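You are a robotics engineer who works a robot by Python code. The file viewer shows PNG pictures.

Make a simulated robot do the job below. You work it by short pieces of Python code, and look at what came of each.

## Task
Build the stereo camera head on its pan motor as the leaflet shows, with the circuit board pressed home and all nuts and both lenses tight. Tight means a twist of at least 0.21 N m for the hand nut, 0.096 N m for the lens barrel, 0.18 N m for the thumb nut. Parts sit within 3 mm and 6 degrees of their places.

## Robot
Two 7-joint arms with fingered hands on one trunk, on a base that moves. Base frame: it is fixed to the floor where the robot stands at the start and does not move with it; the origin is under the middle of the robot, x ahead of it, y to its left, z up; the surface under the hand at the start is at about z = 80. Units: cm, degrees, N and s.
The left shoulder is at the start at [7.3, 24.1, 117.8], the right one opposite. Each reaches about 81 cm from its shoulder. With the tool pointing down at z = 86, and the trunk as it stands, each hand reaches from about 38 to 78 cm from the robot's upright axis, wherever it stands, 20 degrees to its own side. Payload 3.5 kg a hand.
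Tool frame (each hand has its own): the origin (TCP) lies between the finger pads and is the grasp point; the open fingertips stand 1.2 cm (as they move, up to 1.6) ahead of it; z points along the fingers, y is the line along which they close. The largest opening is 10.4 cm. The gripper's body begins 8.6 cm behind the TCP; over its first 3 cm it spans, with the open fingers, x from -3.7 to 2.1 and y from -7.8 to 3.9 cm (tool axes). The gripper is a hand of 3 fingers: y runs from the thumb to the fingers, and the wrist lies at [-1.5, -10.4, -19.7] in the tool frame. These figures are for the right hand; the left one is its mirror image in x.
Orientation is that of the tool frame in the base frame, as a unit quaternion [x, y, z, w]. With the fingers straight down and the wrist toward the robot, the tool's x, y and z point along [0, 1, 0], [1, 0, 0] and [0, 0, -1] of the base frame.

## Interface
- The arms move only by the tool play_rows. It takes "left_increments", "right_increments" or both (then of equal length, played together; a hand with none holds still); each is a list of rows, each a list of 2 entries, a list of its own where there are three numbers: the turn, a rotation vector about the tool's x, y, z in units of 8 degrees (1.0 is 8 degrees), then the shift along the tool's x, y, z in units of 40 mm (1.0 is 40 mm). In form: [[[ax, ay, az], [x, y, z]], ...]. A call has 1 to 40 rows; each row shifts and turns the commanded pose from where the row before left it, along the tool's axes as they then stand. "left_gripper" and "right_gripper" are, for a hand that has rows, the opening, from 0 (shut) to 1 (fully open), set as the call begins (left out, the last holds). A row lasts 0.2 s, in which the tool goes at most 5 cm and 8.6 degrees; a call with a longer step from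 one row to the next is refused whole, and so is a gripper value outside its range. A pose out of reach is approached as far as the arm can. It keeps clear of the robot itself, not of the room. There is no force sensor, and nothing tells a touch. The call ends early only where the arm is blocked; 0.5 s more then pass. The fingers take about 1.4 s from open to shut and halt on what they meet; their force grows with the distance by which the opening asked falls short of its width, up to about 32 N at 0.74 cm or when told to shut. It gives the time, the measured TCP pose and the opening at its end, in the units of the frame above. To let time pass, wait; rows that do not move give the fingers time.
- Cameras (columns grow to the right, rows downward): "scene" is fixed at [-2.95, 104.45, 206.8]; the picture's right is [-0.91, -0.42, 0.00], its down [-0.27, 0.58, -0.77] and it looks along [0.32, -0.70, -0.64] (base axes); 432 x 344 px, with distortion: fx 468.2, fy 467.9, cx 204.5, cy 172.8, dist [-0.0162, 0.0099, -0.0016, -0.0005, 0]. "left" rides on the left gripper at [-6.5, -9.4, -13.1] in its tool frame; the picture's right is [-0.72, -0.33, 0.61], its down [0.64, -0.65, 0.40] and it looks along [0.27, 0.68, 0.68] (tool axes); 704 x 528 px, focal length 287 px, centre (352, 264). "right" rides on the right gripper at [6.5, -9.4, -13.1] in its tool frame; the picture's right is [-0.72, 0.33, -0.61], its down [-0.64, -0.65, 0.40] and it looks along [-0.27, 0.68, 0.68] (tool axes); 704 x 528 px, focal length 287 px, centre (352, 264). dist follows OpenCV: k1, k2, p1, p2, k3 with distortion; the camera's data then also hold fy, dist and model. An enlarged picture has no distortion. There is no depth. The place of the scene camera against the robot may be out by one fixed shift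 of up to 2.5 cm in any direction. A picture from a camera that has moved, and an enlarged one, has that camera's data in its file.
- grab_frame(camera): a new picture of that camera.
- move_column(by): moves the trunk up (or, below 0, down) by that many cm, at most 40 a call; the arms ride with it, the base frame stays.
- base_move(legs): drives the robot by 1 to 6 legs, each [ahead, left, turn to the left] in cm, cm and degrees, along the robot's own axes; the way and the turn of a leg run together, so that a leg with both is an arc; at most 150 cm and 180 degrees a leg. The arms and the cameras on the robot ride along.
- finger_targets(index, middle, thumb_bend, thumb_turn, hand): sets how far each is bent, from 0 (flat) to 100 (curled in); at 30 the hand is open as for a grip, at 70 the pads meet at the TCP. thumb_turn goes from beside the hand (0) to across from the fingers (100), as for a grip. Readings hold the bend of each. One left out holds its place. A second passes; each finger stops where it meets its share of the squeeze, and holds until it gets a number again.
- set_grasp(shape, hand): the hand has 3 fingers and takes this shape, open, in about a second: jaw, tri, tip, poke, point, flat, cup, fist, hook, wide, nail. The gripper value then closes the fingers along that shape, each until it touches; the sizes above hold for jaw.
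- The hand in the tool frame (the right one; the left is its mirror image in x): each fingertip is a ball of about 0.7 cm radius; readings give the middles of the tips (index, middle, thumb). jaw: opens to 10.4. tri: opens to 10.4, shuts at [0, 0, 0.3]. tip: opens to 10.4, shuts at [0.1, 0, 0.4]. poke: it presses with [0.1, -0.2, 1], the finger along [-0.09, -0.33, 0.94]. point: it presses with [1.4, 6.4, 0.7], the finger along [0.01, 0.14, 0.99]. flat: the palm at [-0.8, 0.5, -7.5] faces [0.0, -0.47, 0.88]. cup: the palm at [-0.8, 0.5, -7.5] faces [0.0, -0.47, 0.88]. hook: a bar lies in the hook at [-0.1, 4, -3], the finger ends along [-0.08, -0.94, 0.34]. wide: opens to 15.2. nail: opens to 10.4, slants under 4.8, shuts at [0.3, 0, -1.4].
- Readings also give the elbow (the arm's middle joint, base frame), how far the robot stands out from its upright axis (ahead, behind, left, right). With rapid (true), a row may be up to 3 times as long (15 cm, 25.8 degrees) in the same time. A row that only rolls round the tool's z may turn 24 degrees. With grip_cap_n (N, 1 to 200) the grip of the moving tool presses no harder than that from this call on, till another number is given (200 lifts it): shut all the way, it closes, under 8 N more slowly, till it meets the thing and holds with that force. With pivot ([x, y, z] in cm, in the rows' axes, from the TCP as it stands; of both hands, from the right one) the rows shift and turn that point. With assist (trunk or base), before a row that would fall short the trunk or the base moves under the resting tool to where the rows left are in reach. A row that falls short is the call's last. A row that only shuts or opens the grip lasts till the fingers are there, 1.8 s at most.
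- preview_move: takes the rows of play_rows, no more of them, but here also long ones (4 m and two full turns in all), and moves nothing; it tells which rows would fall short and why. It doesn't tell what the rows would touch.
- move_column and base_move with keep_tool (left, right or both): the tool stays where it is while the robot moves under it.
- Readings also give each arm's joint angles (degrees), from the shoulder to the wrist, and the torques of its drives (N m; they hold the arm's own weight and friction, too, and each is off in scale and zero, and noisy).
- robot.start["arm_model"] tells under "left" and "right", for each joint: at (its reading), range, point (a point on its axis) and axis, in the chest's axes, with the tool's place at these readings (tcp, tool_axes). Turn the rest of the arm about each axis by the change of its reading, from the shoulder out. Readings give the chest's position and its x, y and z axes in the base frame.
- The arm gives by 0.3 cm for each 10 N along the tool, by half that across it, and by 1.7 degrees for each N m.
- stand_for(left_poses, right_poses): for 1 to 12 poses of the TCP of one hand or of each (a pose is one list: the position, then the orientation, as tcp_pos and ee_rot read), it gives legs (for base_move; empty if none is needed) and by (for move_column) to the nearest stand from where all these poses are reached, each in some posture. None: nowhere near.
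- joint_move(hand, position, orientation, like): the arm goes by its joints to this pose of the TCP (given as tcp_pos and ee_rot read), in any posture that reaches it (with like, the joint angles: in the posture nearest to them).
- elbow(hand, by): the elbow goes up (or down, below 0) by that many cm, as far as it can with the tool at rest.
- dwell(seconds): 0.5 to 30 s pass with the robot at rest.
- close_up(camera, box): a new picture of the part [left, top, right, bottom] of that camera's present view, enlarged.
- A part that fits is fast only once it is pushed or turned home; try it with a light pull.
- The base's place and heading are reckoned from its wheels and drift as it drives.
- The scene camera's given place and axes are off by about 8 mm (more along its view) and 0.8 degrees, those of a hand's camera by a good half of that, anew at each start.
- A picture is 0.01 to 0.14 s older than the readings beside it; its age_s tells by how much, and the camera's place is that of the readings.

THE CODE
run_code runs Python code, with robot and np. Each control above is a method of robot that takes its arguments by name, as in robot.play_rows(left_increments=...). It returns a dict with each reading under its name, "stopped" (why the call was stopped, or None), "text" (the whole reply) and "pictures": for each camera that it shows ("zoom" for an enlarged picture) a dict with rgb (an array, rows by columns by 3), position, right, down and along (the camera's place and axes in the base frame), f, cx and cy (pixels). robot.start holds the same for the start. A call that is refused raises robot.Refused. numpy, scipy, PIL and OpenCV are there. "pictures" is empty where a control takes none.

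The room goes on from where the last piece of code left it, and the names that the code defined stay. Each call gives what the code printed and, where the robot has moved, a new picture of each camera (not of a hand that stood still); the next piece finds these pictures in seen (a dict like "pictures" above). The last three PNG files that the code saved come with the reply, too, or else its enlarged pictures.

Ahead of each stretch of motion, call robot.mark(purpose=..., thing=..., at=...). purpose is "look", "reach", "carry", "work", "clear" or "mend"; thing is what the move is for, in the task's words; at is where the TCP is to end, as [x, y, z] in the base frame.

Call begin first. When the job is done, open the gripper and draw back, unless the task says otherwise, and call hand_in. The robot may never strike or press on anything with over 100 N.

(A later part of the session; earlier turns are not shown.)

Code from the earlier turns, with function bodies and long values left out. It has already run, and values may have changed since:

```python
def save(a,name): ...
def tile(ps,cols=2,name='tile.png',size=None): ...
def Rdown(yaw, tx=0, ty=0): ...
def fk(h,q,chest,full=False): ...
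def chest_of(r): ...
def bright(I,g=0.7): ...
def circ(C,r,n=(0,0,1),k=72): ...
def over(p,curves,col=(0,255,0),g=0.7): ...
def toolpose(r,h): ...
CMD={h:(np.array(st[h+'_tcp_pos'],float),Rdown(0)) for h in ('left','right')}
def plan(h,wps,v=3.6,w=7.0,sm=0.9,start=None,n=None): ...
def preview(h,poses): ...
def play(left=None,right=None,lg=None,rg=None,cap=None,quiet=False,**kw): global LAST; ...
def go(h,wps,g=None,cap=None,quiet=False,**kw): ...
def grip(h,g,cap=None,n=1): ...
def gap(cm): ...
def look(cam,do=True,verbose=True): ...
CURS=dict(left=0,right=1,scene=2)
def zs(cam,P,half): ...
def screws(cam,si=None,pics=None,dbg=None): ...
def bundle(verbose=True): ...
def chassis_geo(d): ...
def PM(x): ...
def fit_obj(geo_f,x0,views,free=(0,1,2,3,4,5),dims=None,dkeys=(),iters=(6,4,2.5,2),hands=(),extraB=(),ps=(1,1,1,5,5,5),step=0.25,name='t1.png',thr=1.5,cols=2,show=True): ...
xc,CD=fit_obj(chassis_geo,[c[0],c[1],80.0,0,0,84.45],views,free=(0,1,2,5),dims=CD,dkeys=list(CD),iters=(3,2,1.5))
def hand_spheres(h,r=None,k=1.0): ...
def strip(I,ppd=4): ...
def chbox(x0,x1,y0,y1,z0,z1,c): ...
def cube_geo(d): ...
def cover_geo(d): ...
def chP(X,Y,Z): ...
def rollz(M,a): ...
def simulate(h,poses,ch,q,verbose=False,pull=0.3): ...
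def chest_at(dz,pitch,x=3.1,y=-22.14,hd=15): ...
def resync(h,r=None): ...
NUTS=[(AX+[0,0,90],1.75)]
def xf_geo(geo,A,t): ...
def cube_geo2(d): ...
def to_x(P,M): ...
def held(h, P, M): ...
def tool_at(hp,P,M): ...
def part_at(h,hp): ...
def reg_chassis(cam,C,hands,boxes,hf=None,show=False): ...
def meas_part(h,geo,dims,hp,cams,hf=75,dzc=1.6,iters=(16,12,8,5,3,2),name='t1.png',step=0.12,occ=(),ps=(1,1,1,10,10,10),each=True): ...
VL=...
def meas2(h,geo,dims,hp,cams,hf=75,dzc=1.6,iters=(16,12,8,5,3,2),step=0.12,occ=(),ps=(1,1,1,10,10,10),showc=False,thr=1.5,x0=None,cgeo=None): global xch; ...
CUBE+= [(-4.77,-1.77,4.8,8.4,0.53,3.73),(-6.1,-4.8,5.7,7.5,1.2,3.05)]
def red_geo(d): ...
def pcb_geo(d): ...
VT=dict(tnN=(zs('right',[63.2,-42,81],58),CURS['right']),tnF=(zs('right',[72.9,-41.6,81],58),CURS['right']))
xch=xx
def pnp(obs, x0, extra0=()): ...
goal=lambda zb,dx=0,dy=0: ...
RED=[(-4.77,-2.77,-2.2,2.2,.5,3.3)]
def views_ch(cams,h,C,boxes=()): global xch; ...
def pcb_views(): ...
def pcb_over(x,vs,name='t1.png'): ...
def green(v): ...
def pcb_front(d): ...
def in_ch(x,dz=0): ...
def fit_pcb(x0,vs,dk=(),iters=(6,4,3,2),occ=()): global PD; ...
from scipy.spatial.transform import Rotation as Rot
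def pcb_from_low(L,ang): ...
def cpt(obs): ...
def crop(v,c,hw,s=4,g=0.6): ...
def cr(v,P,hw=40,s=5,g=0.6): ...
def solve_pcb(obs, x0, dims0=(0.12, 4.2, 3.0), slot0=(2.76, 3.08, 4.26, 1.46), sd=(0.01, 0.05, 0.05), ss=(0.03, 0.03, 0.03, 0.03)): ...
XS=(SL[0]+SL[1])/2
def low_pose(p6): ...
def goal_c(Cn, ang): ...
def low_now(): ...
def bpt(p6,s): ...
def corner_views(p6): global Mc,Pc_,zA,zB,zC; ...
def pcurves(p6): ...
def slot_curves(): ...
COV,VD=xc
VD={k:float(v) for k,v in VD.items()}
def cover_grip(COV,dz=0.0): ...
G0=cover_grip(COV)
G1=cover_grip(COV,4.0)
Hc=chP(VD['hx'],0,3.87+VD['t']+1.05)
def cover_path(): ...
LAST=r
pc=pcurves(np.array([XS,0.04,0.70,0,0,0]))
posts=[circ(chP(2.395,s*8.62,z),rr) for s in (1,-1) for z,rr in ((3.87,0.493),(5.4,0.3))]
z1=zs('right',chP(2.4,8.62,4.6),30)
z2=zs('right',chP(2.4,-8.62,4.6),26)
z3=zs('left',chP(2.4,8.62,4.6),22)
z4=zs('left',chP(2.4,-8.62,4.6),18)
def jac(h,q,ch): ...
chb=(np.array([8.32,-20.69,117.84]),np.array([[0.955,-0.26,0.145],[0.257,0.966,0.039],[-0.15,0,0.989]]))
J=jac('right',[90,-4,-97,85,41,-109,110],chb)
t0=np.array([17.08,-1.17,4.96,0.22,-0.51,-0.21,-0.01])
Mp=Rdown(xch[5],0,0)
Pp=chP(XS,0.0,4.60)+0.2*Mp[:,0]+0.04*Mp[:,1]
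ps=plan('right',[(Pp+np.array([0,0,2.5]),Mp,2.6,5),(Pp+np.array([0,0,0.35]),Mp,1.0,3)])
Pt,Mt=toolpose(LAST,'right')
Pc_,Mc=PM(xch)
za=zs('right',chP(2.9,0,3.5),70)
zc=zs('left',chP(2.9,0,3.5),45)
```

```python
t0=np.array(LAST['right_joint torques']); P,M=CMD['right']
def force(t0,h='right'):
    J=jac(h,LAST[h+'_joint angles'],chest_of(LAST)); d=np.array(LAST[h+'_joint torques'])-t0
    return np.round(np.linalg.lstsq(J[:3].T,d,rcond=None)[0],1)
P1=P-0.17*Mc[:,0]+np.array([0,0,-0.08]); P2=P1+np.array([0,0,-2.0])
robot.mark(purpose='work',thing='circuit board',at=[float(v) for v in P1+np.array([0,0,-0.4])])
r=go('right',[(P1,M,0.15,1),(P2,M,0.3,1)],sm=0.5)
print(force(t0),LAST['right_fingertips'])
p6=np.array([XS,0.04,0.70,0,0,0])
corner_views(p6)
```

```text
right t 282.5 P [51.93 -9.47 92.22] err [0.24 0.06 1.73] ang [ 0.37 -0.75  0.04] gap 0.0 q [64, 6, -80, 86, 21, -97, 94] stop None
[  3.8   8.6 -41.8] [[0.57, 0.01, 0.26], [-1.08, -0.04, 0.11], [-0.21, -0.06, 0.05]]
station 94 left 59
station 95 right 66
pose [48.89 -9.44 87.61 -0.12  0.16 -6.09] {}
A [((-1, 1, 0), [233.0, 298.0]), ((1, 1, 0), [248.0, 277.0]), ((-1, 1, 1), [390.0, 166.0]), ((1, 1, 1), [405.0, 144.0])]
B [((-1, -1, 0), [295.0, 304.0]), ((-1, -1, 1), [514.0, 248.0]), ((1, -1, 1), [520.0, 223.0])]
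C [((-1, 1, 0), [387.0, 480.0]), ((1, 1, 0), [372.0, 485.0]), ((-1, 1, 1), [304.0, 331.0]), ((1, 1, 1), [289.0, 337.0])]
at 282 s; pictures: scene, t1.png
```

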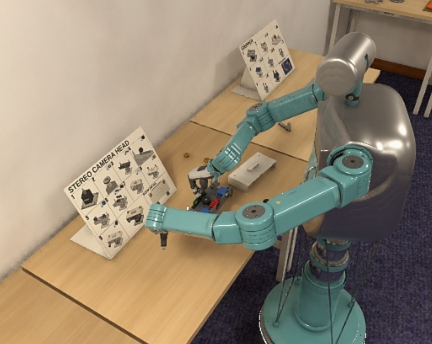

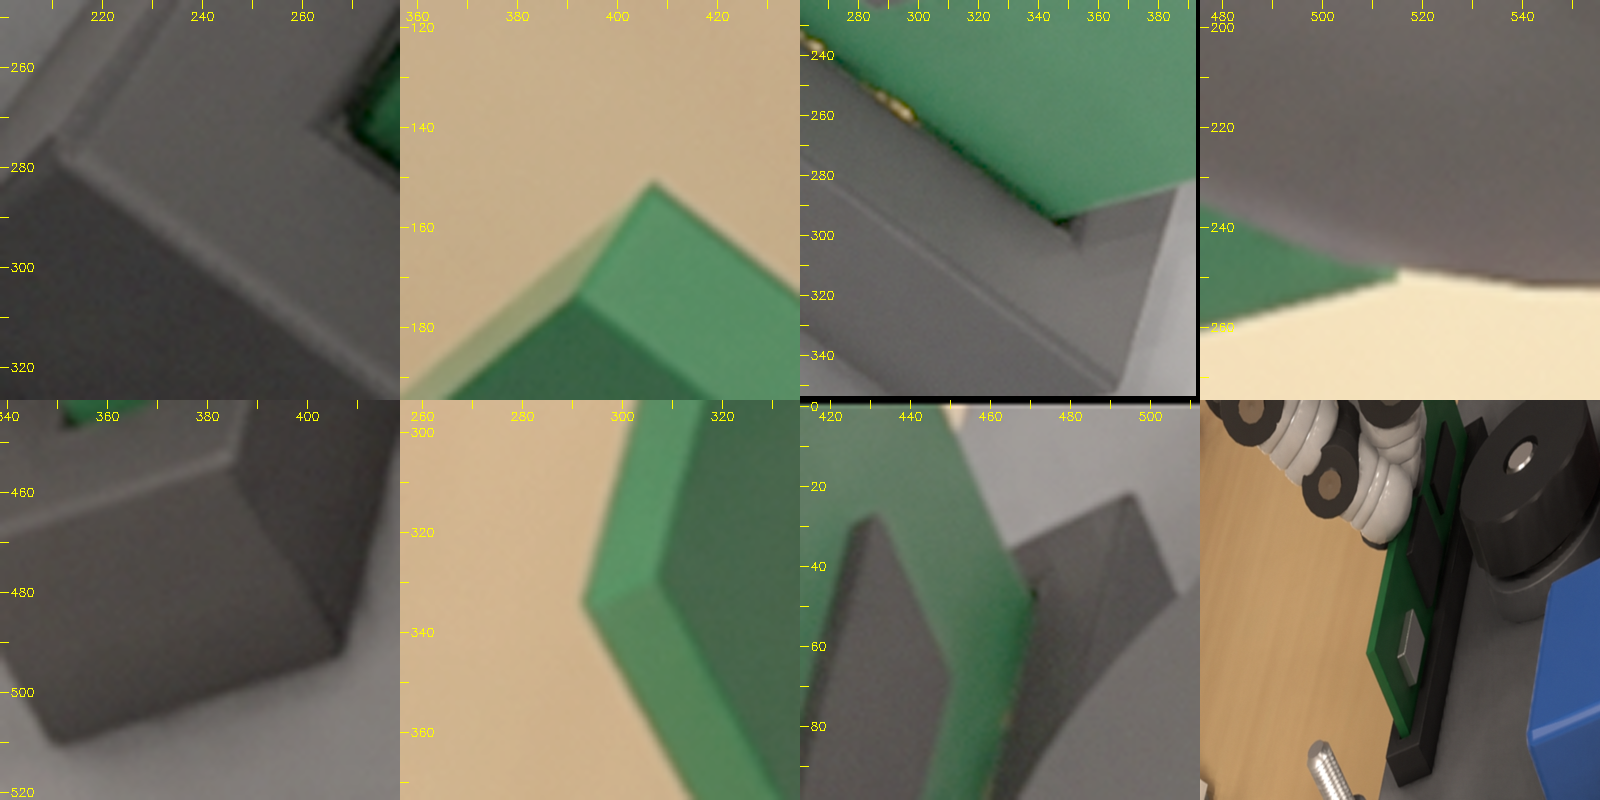

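```python
P,M=CMD['right']
Pn=P+np.array([0,0,2.6])
robot.mark(purpose='clear',thing='circuit board',at=[float(v) for v in Pn])
r=go('right',[(Pn,M,0.9,3)],quiet=True)
robot.mark(purpose='reach',thing='cover',at=[float(v) for v in G0[0]])
ps2=plan('right',[(Pn+np.array([-0.3,-0.8,4.0]),M,2.5,4),(np.array([48.5,-20,97.5]),Rdown(-9,0,0),3.6,6),(G1[0]+np.array([1.5,3.0,2.5]),G1[1],3.6,6),(G1[0],G1[1],2.0,4)])
print(preview('right',ps2+[G0]))
```

```text
every row is in reach
right fingertips at the last pose, as now bent (base frame): [[42.2, -40.6, 84.5], [41.7, -42.4, 84.6], [41.8, -41.4, 84.8]]
at 284 s; pictures: scene, right
```

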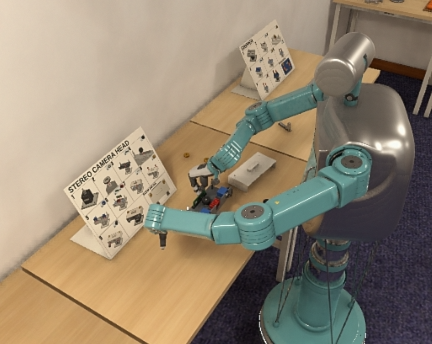

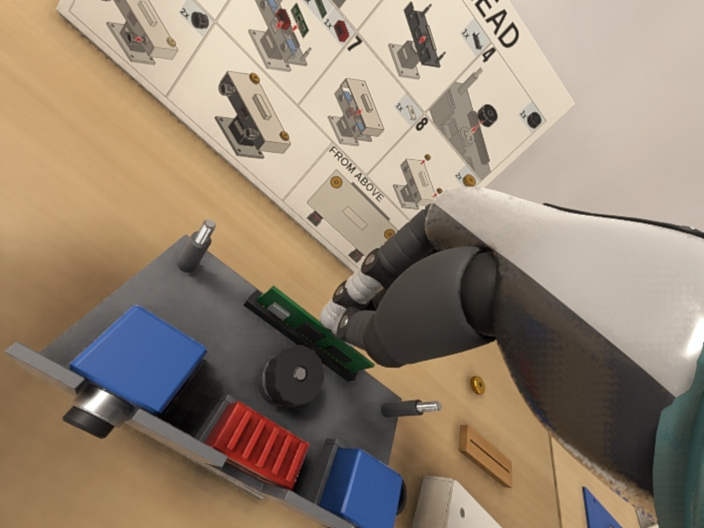

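```python
r=play(right=ps2,rg=gap(3.8),cap=14)
look('right',do=False); 
try: screws('right')
except Exception as e: print('screws',e)
bundle(False)
Pv,Mv=PM(COV)
vz=zs('right',Pv+Mv@np.array([0,1,0]),215)
vh=zs('right',Pv+Mv@np.array([-0.5,0,0.5]),80)
xc2=fit_obj(cover_geo,np.array(COV),[vz,vh],free=(0,1,2,5),dims=VD,iters=(14,8,4,2),hands=hand_spheres('right',k=1.15),name='t1.png')
print(xc2,COV)
```

```text
right t 287.7 P [ 41.96 -41.14  88.83] err [ 0.1  -0.11 -0.14] ang [ 0.14 -0.18  0.27] gap 3.64 q [43, 66, -83, 140, 10, -92, 109] stop None
station 96 right 0
pose [ 42.36 -41.16  83.88   0.     0.   -15.69] {}
[ 42.356 -41.159  83.879   0.      0.    -15.687] [ 42.309 -41.276  83.923   0.      0.    -15.637]
at 288 s; pictures: scene, right, t1.png
```

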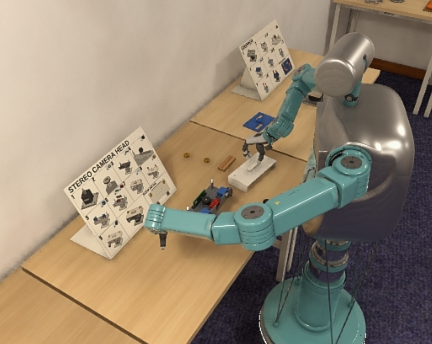

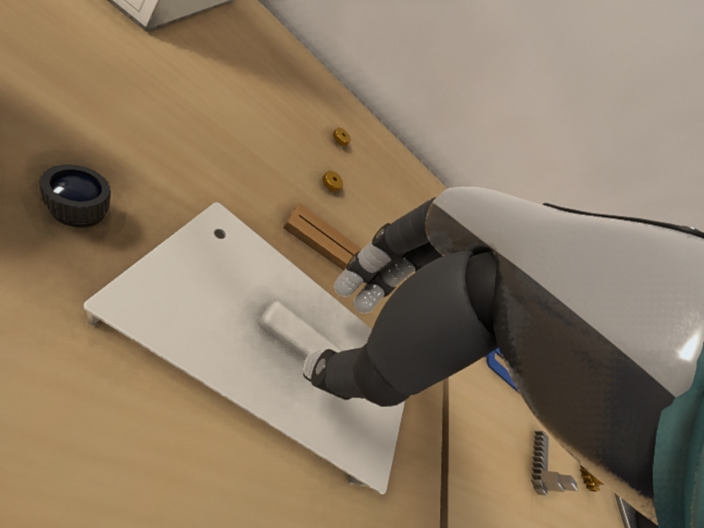

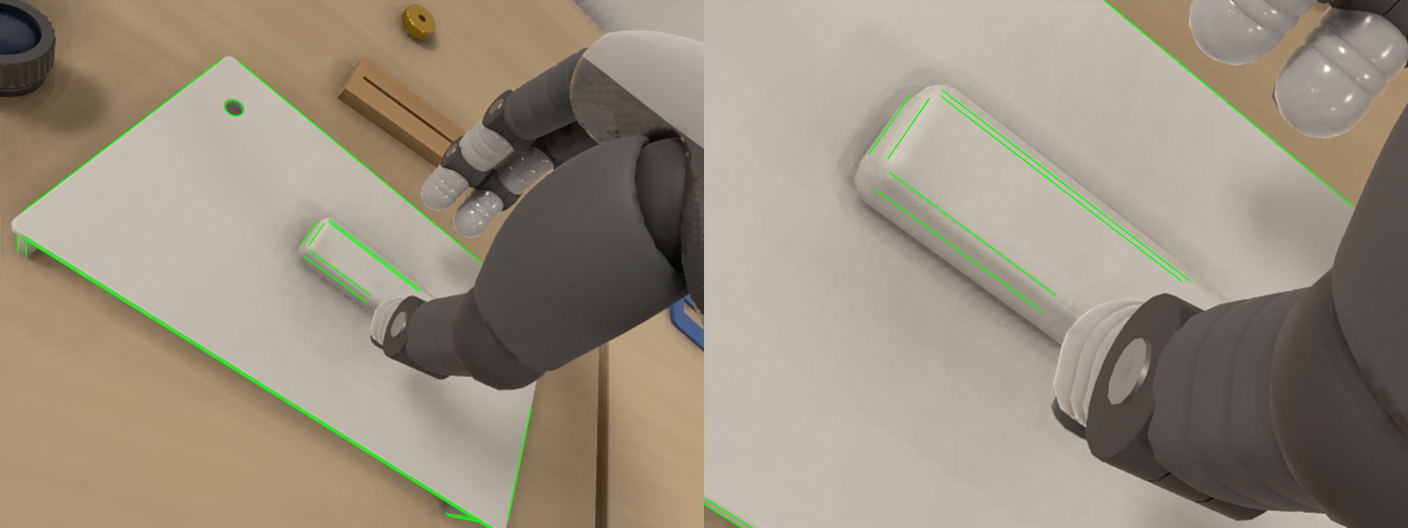

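```python
st=CURS['right']
VT['s96N']=(zs('right',np.array([63.2,-42,80.8]),16),None); VT['s96F']=(zs('right',np.array([72.9,-41.57,80.8]),16),None); VL['s96']=(zs('right',np.array([45.4,-25.3,81.7]),50),None)
COV=xc2.copy(); G0=cover_grip(COV,0.1); G0=(G0[0]+np.array([-0.07,0.08,0]),G0[1])
robot.mark(purpose='reach',thing='cover',at=[float(v) for v in G0[0]])
r=go('right',[(G0[0]+np.array([0,0,1.0]),G0[1],1.6,3),(G0[0],G0[1],0.6,3)])
print(LAST['right_joint torques'])
r=grip('right',0.0,cap=16)
print(LAST['right_fingertips'],LAST['right_joint torques'])
look('right',do=False); bundle(False)
Pv,Mv=PM(COV)
vz=zs('right',Pv+Mv@np.array([0,0.5,0]),250)
vh=zs('right',Pv+Mv@np.array([-0.5,0.5,0.5]),60)
xc3=fit_obj(cover_geo,np.array(COV),[vz,vh],free=(0,1,2,5),dims=VD,iters=(14,8,4,2),hands=hand_spheres('right',k=1.15),name='t1.png')
```

```text
right t 289.1 P [ 41.86 -40.98  85.19] err [ 0.02 -0.15  0.16] ang [ 0.23 -0.11  0.32] gap 3.67 q [40, 63, -85, 134, 5, -89, 111] stop None
[5.71, 5.21, 3.28, 1.72, -0.05, 0.07, -0.1]
right t 289.8 P [ 41.81 -40.78  85.28] err [-0.03  0.05  0.25] ang [ 0.07 -0.09 -0.  ] gap 2.46 q [40, 62, -85, 134, 6, -89, 111] stop None
  tips [[0.57, 1.86, 0.41], [-1.1, 1.93, 0.39], [-0.13, -2.42, 0.39]] bend [61.0, 61.0, 60.0, 100.0]
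[[0.57, 1.86, 0.41], [-1.1, 1.93, 0.39], [-0.13, -2.42, 0.39]] [7.23, 5.82, 3.58, 1.29, -0.34, -0.03, -0.02]
station 97 right 0
pose [ 42.28 -41.16  83.87   0.     0.   -15.65] {}
at 290 s; pictures: scene, right, t1.png
```

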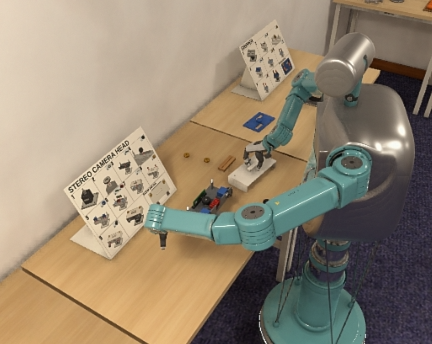

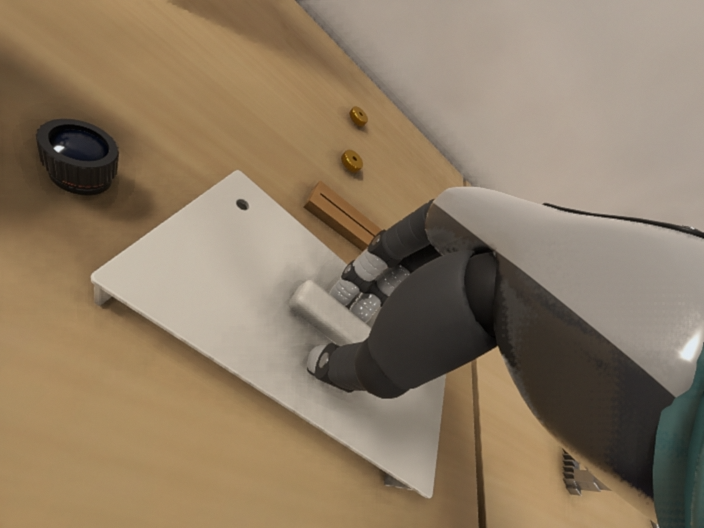

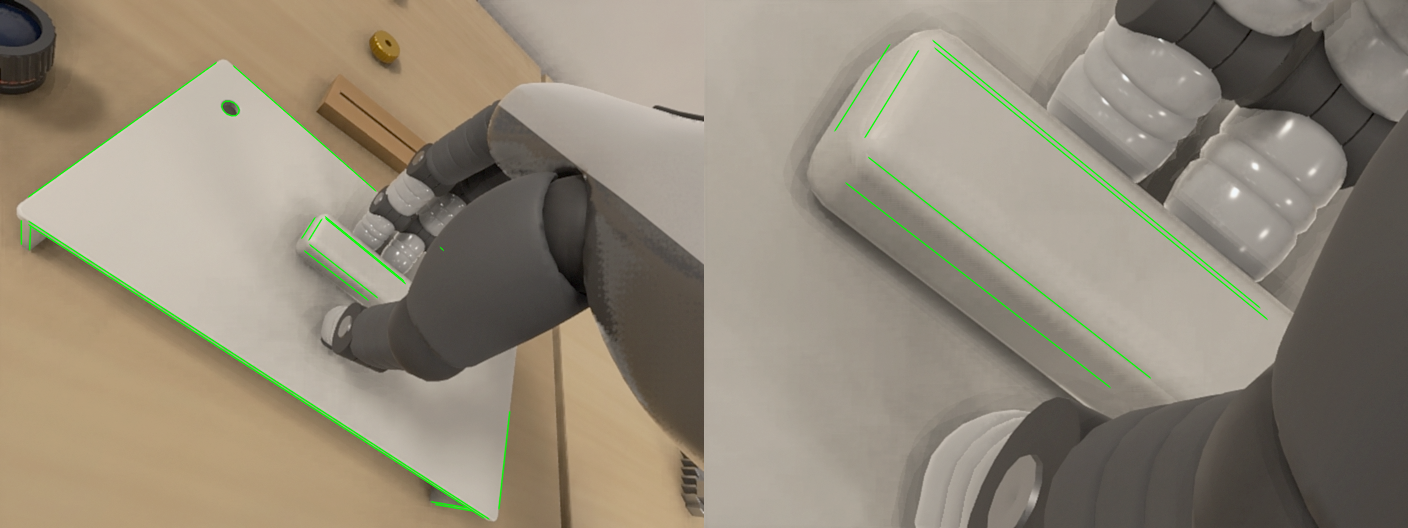

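```python
P,M=CMD['right']
robot.mark(purpose='reach',thing='cover',at=[float(v) for v in P])
Pu=P+np.array([0,0,0.45])
r=play(right=[(P+np.array([0,0,0.25]),M),(Pu,M),(Pu,M)],rg=gap(1.9),cap=12)
print(LAST['right_fingertips'],LAST['right_joint torques'])
t0=np.array(LAST['right_joint torques'])
r=play(right=[(Pu-np.array([0,0,0.15*k]),M) for k in (1,2,3)])
print(LAST['right_fingertips'],force(t0))
look('right',do=False); bundle(False)
vh=zs('right',Pv+Mv@np.array([-1.0,0.3,0.6]),45)
save(bright(vh['rgb'],0.9) if False else vh['rgb'],'t1.png')
```

```text
right t 291.0 P [ 41.83 -40.88  85.4 ] err [-0.01 -0.05 -0.08] ang [-0.25 -0.05 -0.  ] gap 1.57 q [40, 63, -85, 134, 6, -90, 111] stop None
[[0.58, 1.43, 0.45], [-1.07, 1.4, 0.42], [0.02, -1.69, 0.24]] [8.76, 5.09, 4.12, 3.68, -0.58, -0.14, 0.01]
right t 291.9 P [ 42.01 -40.97  85.23] err [ 0.17 -0.14  0.2 ] ang [-0.18 -0.14 -0.  ] gap 1.63 q [40, 62, -85, 134, 5, -89, 111] stop None
[[0.64, 1.48, 0.46], [-1.07, 1.4, 0.42], [0.02, -1.69, 0.24]] [-1.8 -1.3 -4.2]
station 98 right 0
at 292 s; pictures: scene, right, t1.png
```

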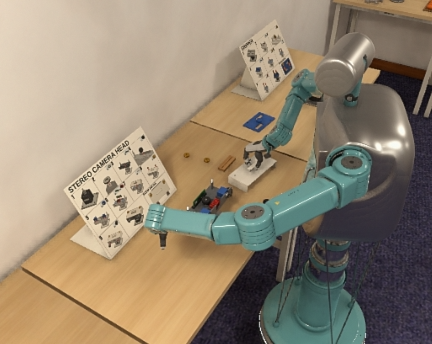

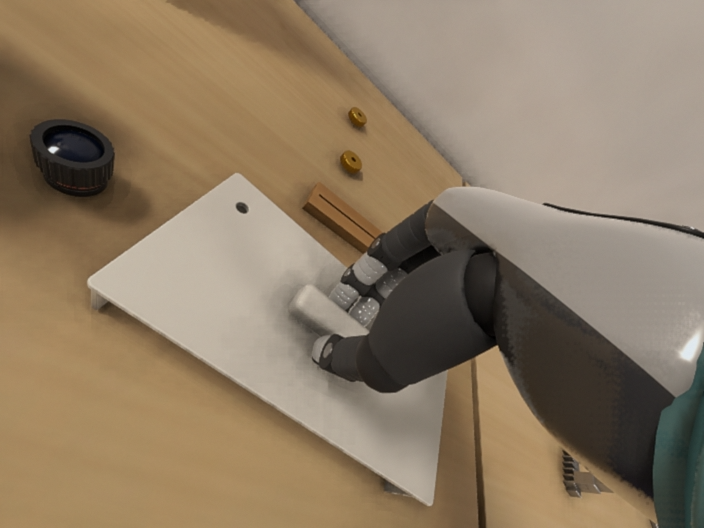

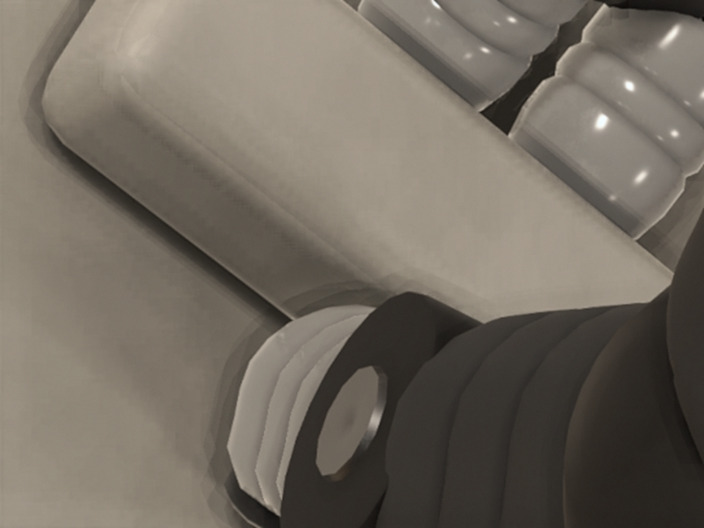

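```python
P,M=CMD['right']
M2=M@Rot.from_rotvec([np.radians(-2.5),0,0]).as_matrix(); pv=np.array([0,1.45,0.45]); P2=P+M@pv-M2@pv
r=play(right=plan('right',[(P2,M2,0.2,1.3)]))
print(LAST['right_fingertips'],force(t0))
r=grip('right',0.0,cap=12)
Pt,Mt=toolpose(LAST,'right'); print([np.round(Pt+Mt@np.array(t),2) for t in LAST['right_fingertips']])
robot.mark(purpose='carry',thing='cover',at=[float(v) for v in Hc])
P3=P2+np.array([0,0,2.0])
r=go('right',[(P2+np.array([0,0,0.6]),M2,0.3,2),(P3,M2,0.7,2)])
print(LAST['right_fingertips'],force(t0))
look('right',do=False); bundle(False)
x0=COV.copy(); x0[2]+=1.65
Pv,Mv=PM(x0)
vz=zs('right',Pv+Mv@np.array([0,0.5,0]),250)
vh=zs('right',Pv+Mv@np.array([-0.5,0.5,0.5]),60)
xc4=fit_obj(cover_geo,x0,[vz,vh],dims=VD,iters=(20,14,8,4,2),hands=hand_spheres('right',k=1.15),name='t1.png')
```

```text
right t 293.1 P [ 41.92 -40.77  85.34] err [0.1  0.05 0.37] ang [ 0.14  0.27 -0.09] gap 1.71 q [39, 62, -85, 134, 2, -91, 112] stop None
[[0.64, 1.48, 0.46], [-1.12, 1.56, 0.4], [-0.14, -1.7, 0.29]] [-1.3  0.1 -9.4]
right t 293.9 P [ 41.93 -40.79  85.3 ] err [0.11 0.03 0.33] ang [ 0.14  0.27 -0.09] gap 1.47 q [39, 62, -85, 134, 2, -91, 112] stop None
  tips [[0.59, 1.31, 0.44], [-1.16, 1.39, 0.38], [0.01, -1.46, 0.18]] bend [65.0, 65.0, 64.0, 100.0]
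[array([ 43.37, -40.58,  84.91]), array([ 42.97, -42.29,  84.97]), array([ 40.54, -40.39,  85.06])]
right t 295.7 P [ 42.   -40.87  87.03] err [ 0.18 -0.05  0.06] ang [-0.05  0.13 -0.  ] gap 1.38 q [40, 62, -86, 136, 4, -93, 111] stop None
[[0.59, 1.31, 0.44], [-1.16, 1.29, 0.37], [0.04, -1.44, 0.25]] [-1.3 -0.7  0.4]
station 99 right 0
pose [ 42.21 -41.35  85.62  -0.62  -0.31 -16.61] {}
at 296 s; pictures: scene, right, t1.png
```

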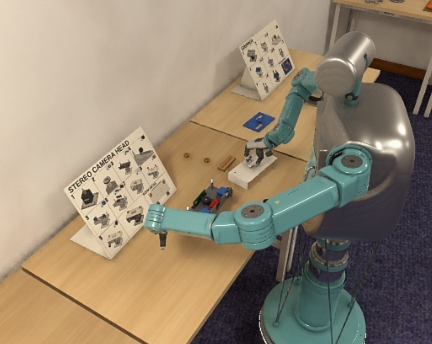

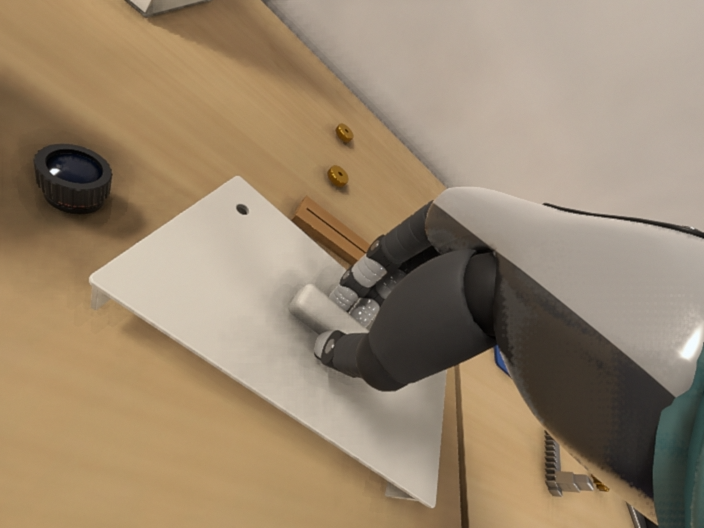

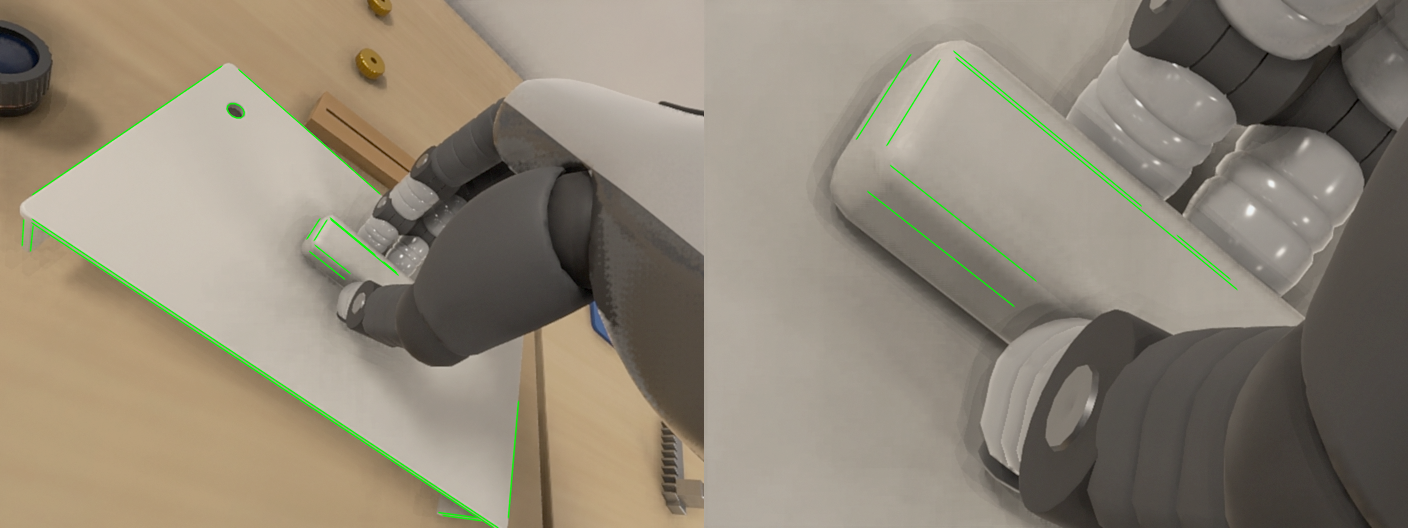

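```python
hpc=held('right',*PM(xc4))
Pc_,Mc=PM(xch)
cgoal=lambda Z,dx=0,dy=0: tool_at(hpc,chP(dx,dy,Z),Mc)
P,M=CMD['right']
gA=cgoal(10.6); gB=cgoal(8.5)
wp=[(P+np.array([1.0,0,3.0]),M,2.0,3),(P+np.array([5.5,2.0,11.5]),M,3.0,4),(gA[0]+np.array([0,-20,0.6]),gA[1],3.2,4),(gA[0]+np.array([0,-1.5,0.2]),gA[1],3.2,4),(gA[0]+np.array([0,0,-0.3]),gA[1],1.0,3),(gB[0],gB[1],0.8,3)]
ps=plan('right',wp)
print(len(ps),preview('right',ps))
for Pq,Mq in ps:
    Pp=Pq+Mq@hpc[0]; print(np.round(Mc.T@(Pp-Pc_),1),end=' ')
```

```text
20 every row is in reach
right fingertips at the last pose, as now bent (base frame): [[49.9, -8.5, 97.0], [49.7, -10.2, 97.0], [47.0, -8.9, 97.0]]
[ -3.  -32.4  -1.5] [ -2.6 -32.3  -0.1] [ -1.7 -32.    1.9] [ -0.6 -31.3   4.3] [  0.6 -30.5   6.7] [  1.5 -29.    8.7] [  1.9 -26.6   9.9] [  2.  -23.6  10.5] [  2.  -20.5  10.9] [  1.8 -17.3  11.1] [  1.5 -14.2  11. ] [  1.2 -11.   11. ] [ 0.8 -7.9 10.9] [ 0.5 -4.9 10.8] [ 0.3 -2.4 10.7] [ 0.1 -0.9 10.4] [ 0.  -0.2  9.9] [ 0.  -0.   9.3] [ 0.  -0.   8.8] [-0.  -0.   8.5]
at 296 s; pictures: scene
```

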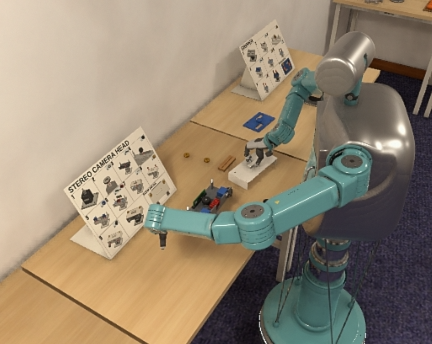

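```python
r=play(right=ps)
print(LAST['right_fingertips'])
for c in ('left','right'):
    look(c,do=False); screws(c)
bundle(False)
x0=to_x(*part_at('right',hpc))
Pv,Mv=PM(x0)
vz=zs('right',Pv+Mv@np.array([0,0.5,-1.5]),260); vl=zs('left',Pv+Mv@np.array([0,4,-3]),120)
xc5=fit_obj(cover_geo,x0,[vz,vl],dims=VD,iters=(20,14,8,4,2),hands=hand_spheres('right',k=1.15),name='t1.png')
in_ch(xc5)
```

```text
right t 300.0 P [48.65 -9.18 97.29] err [ 0.21 -0.19 -0.17] ang [-0.1  -0.2   0.15] gap 1.33 q [72, 6, -85, 97, 30, -105, 102] stop None
[[0.59, 1.31, 0.44], [-1.07, 1.43, 0.41], [-0.1, -1.49, 0.25]]
station 100 left 61
station 101 right 87
pose [48.85 -9.44 95.97  0.67 -0.17 -2.86] {}
in chassis [-0.06 -0.01  8.37  0.78 -0.33  3.24]
at 300 s; pictures: scene, right, t1.png
```

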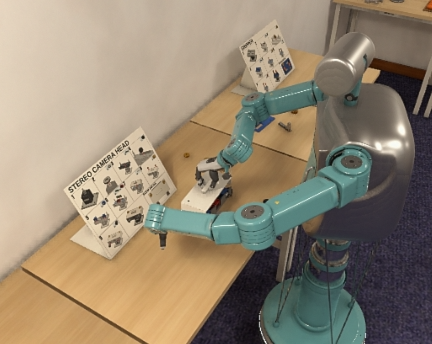

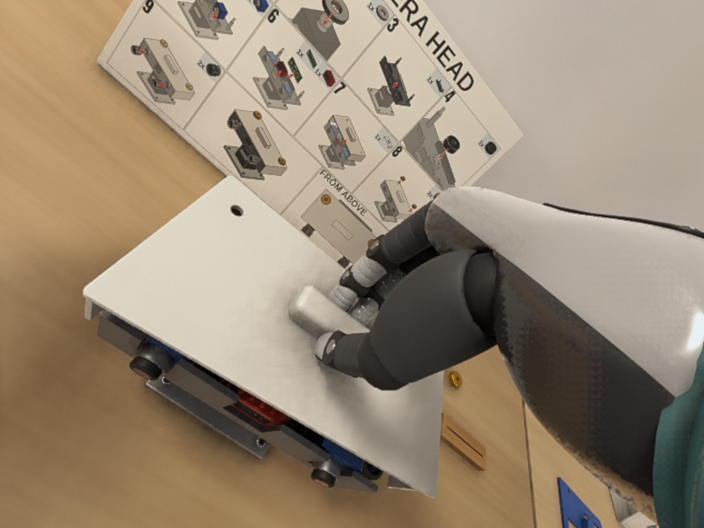

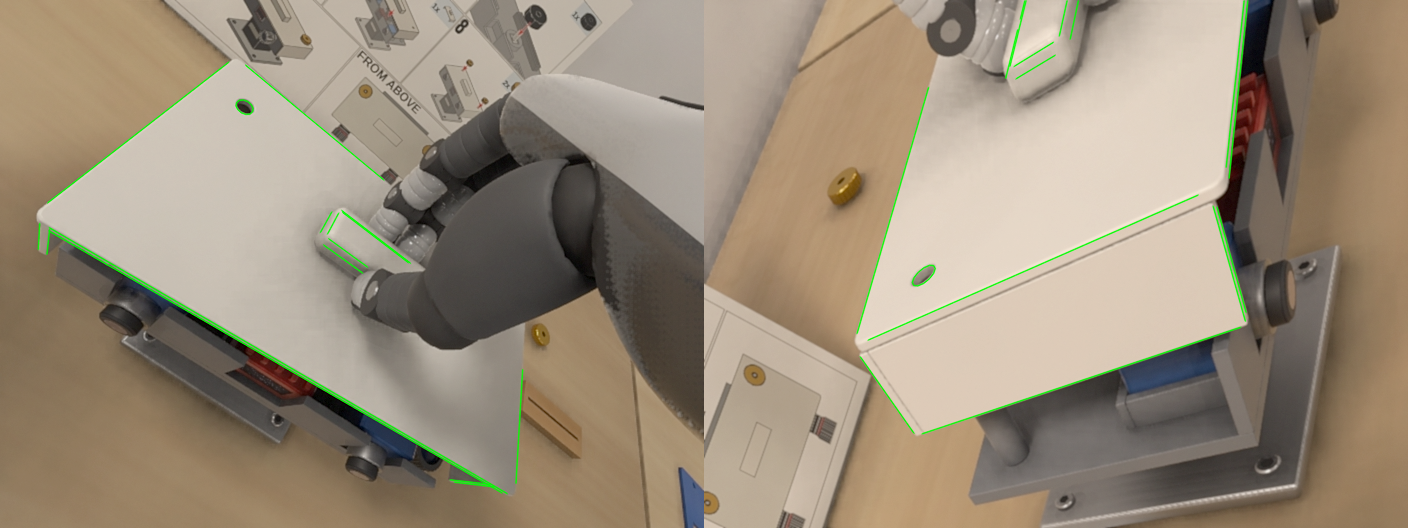

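```python
def meas_cover(x0=None,reg=True,show=True):
    global xch,Pc_,Mc,hpc,vz,vl
    if reg:
        for c in ('left','right'):
            look(c,do=False); screws(c)
        bundle(False)
    if x0 is None: x0=to_x(*part_at('right',hpc))
    Pv,Mv=PM(x0)
    vz=zs('right',Pv+Mv@np.array([0,0.5,-1.5]),260); vl=zs('left',Pv+Mv@np.array([0,4,-3]),120)
    vz2=zs('right',Pv+Mv@np.array([-1,8,-0.5]),130); vl2=zs('left',Pv+Mv@np.array([0,9,-2]),75)
    hs=hand_spheres('right',k=1.15)
    xc=fit_obj(cover_geo,x0,[vz,vl,vz2,vl2],dims=VD,iters=(20,14,8,4,2),hands=hs,name='t1.png',show=show)
    Pv,Mv=PM(xc); Pb=Mc.T@(Pv-Pc_); Mb=Mc.T@Mv
    box=[(Pb[0]-5.9,Pb[0]+4.9,Pb[1]-10.7,Pb[1]+10.7,Pb[2]-0.5,Pb[2]+0.2),(Pb[0]-5.6,Pb[0]+4.9,Pb[1]+10.05,Pb[1]+10.8,Pb[2]-4.15,Pb[2]),(Pb[0]-5.6,Pb[0]+4.9,Pb[1]-10.8,Pb[1]-10.05,Pb[2]-4.15,Pb[2])]
    zc=[zs('right',chP(-5,0,1.5),200),zs('left',chP(-2,6,1),110)]
    xch=fit_obj(chassis_geo,xch,zc,dims=CD,iters=(6,4,2),hands=hs,extraB=NUTS+box+CUBE+RED,name='t2.png',show=show,ps=(0.1,0.1,0.1,0.1,0.1,1))
    Pc_,Mc=PM(xch)
    hpc=held('right',*PM(xc))
    in_ch(xc)
    for s in (1,-1): print('hole',np.round(Mc.T@(Pv+Mv@np.array([2.4,s*VD['oy'],0])-Pc_),2))
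    return xc
xc5=meas_cover(xc5,reg=False)
```

```text
pose [48.86 -9.44 95.97  0.67 -0.06 -2.87] {}
Traceback (most recent call last):
  File "code145", line 23, in <module>
    xc5=meas_cover(xc5,reg=False)
  File "code145", line 17, in meas_cover
    xch=fit_obj(chassis_geo,xch,zc,dims=CD,iters=(6,4,2),hands=hs,extraB=NUTS+box+CUBE+RED,name='t2.png',show=show,ps=(0.1,0.1,0.1,0.1,0.1,1))
  File "code32", line 59, in fit_obj
    ok=visible(c,o,list(geo[2])+list(extraB))&handblock(v,c@M.T+P,hands)
       ~~~~~~~^^^^^^^^^^^^^^^^^^^^^^^^^^^^^^^
  File "code32", line 34, in visible
    B=np.array(B,float); lo=B[:,0::2]+eps; hi=B[:,1::2]-eps; d=o-P; d[d==0]=1e-9
ValueError: setting an array element with a sequence. The requested array has an inhomogeneous shape after 1 dimensions. The detected shape was (30,) + inhomogeneous part.
at 300 s; pictures: t1.png
```

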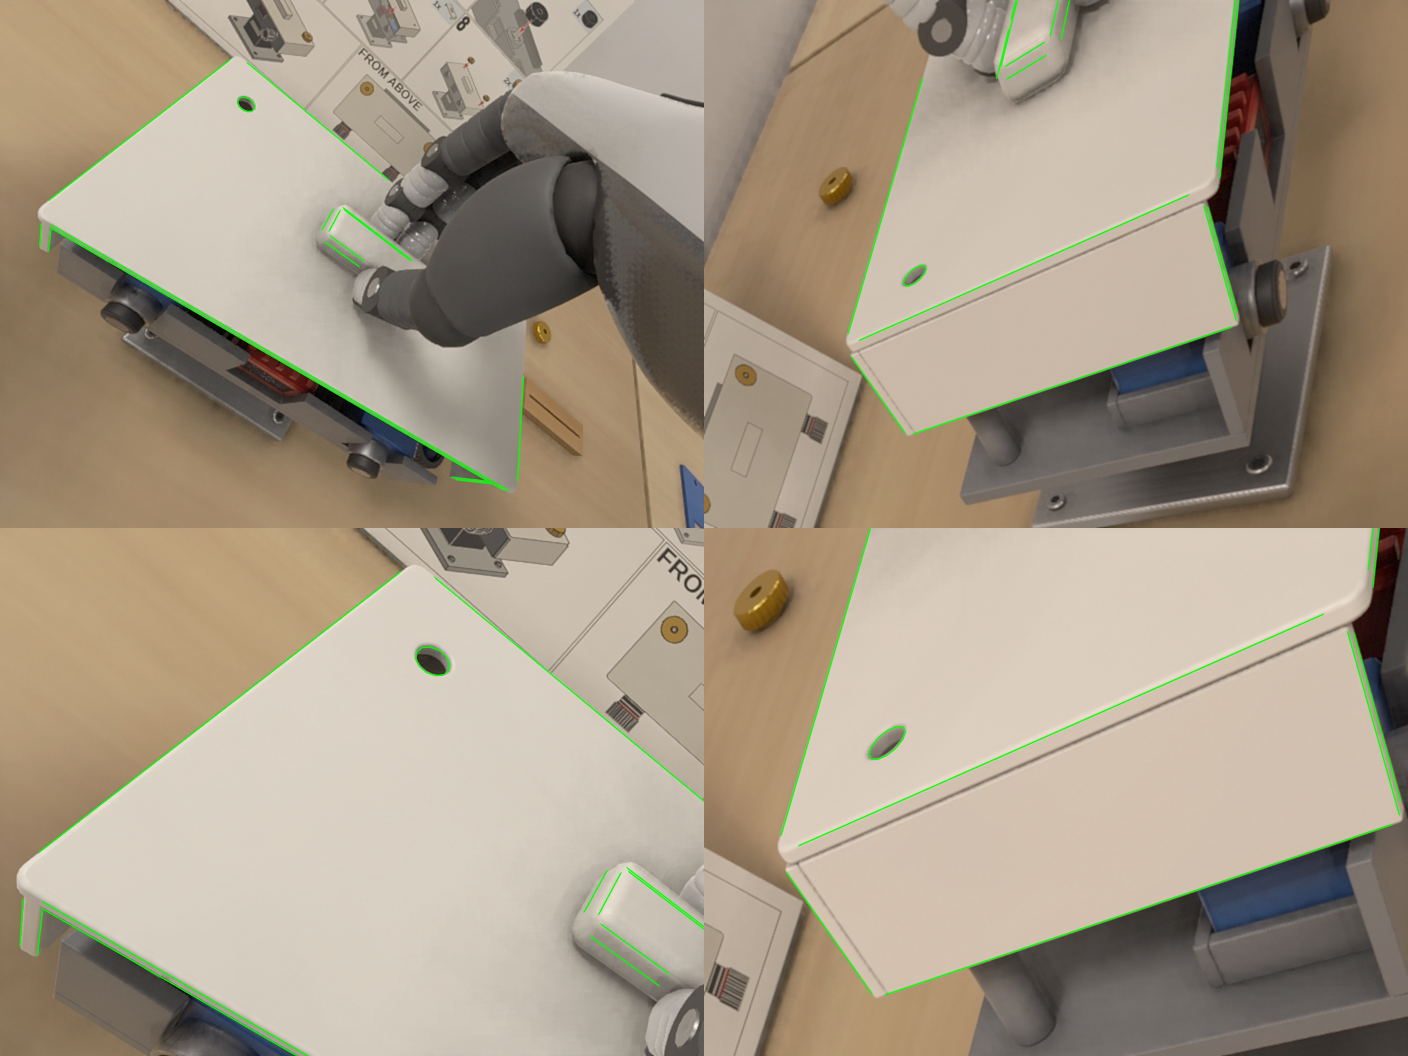

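```python
print(NUTS,CUBE,RED); print(chassis_geo(CD)[2][:3],Pc_,Mc.shape)
```

```text
[(array([48.955, -9.41 , 90.   ]), 1.75)] [(-4.77, -1.77, -8.4, -4.8, 0.53, 3.73), (-6.1, -4.8, -7.5, -5.7, 1.2, 3.05), (-4.77, -1.77, 4.8, 8.4, 0.53, 3.73), (-6.1, -4.8, 5.7, 7.5, 1.2, 3.05)] [(-4.77, -2.77, -2.2, 2.2, 0.5, 3.3)]
[(np.float64(-5.194999771866594), np.float64(3.9986802982609877), np.float64(-10.006097378421309), np.float64(10.006097378421309), 0, np.float64(0.5344613515532907)), (np.float64(-5.194999771866594), np.float64(-4.811056456388018), np.float64(-10.006097378421309), np.float64(10.006097378421309), 0, np.float64(1.1453196755455304)), (np.float64(2.423692392729363), np.float64(3.3872782692310732), np.float64(-4.597959022667503), np.float64(4.597959022667503), 0, np.float64(1.4620406215266293))] [48.887 -9.443 87.605] (3, 3)
at 300 s; pictures: none, as the robot has not moved
```

```python
def meas_cover(x0=None,reg=True,show=True):
    global xch,Pc_,Mc,hpc,vz,vl
    if reg:
        for c in ('left','right'):
            look(c,do=False); screws(c)
        bundle(False)
    if x0 is None: x0=to_x(*part_at('right',hpc))
    Pv,Mv=PM(x0)
    vz=zs('right',Pv+Mv@np.array([0,0.5,-1.5]),260); vl=zs('left',Pv+Mv@np.array([0,4,-3]),120)
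    vz2=zs('right',Pv+Mv@np.array([-1,8,-0.5]),130); vl2=zs('left',Pv+Mv@np.array([0,9,-2]),75)
    hs=hand_spheres('right',k=1.15)
    xc=fit_obj(cover_geo,x0,[vz,vl,vz2,vl2],dims=VD,iters=(20,14,8,4,2),hands=hs,name='t1.png',show=show)
    Pv,Mv=PM(xc); Pb=Mc.T@(Pv-Pc_)
    box=[(Pb[0]-5.9,Pb[0]+4.9,Pb[1]-10.7,Pb[1]+10.7,Pb[2]-0.5,Pb[2]+0.2),(Pb[0]-5.6,Pb[0]+4.9,Pb[1]+10.05,Pb[1]+10.8,Pb[2]-4.15,Pb[2]),(Pb[0]-5.6,Pb[0]+4.9,Pb[1]-10.8,Pb[1]-10.05,Pb[2]-4.15,Pb[2])]
    zc=[zs('right',chP(-5,0,1.5),200),zs('left',chP(-2,6,1),110)]
    xch=fit_obj(chassis_geo,xch,zc,dims=CD,iters=(6,4,2),hands=hs+NUTS,extraB=box+CUBE+RED,name='t2.png',show=show,ps=(0.1,0.1,0.1,0.1,0.1,1))
    Pc_,Mc=PM(xch)
    hpc=held('right',*PM(xc))
    in_ch(xc)
    for s in (1,-1): print('hole',np.round(Mc.T@(Pv+Mv@np.array([2.4,s*VD['oy'],0])-Pc_),2))
    return xc
xc5=meas_cover(xc5,reg=False)
Pv,Mv=PM(xc5); Hh=Pv+Mv@np.array([2.4,VD['oy'],0])
h1=zs('right',Hh,16); h2=zs('left',Hh,12)
cs=[circ(Hh,0.365,Mv[:,2]),circ(Hh-0.3*Mv[:,2],0.365,Mv[:,2])]
tile([over(h1,cs),over(h2,cs)],2,'t3.png')
```

```text
pose [48.86 -9.44 95.97  0.67 -0.06 -2.87] {}
pose [48.9  -9.46 87.57 -0.08  0.13 -6.04] {}
in chassis [-0.06  0.01  8.4   0.74 -0.19  3.17]
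hole [1.85 8.75 8.52]
hole [ 2.81 -8.48  8.29]
at 300 s; pictures: t1.png, t2.png, t3.png
```

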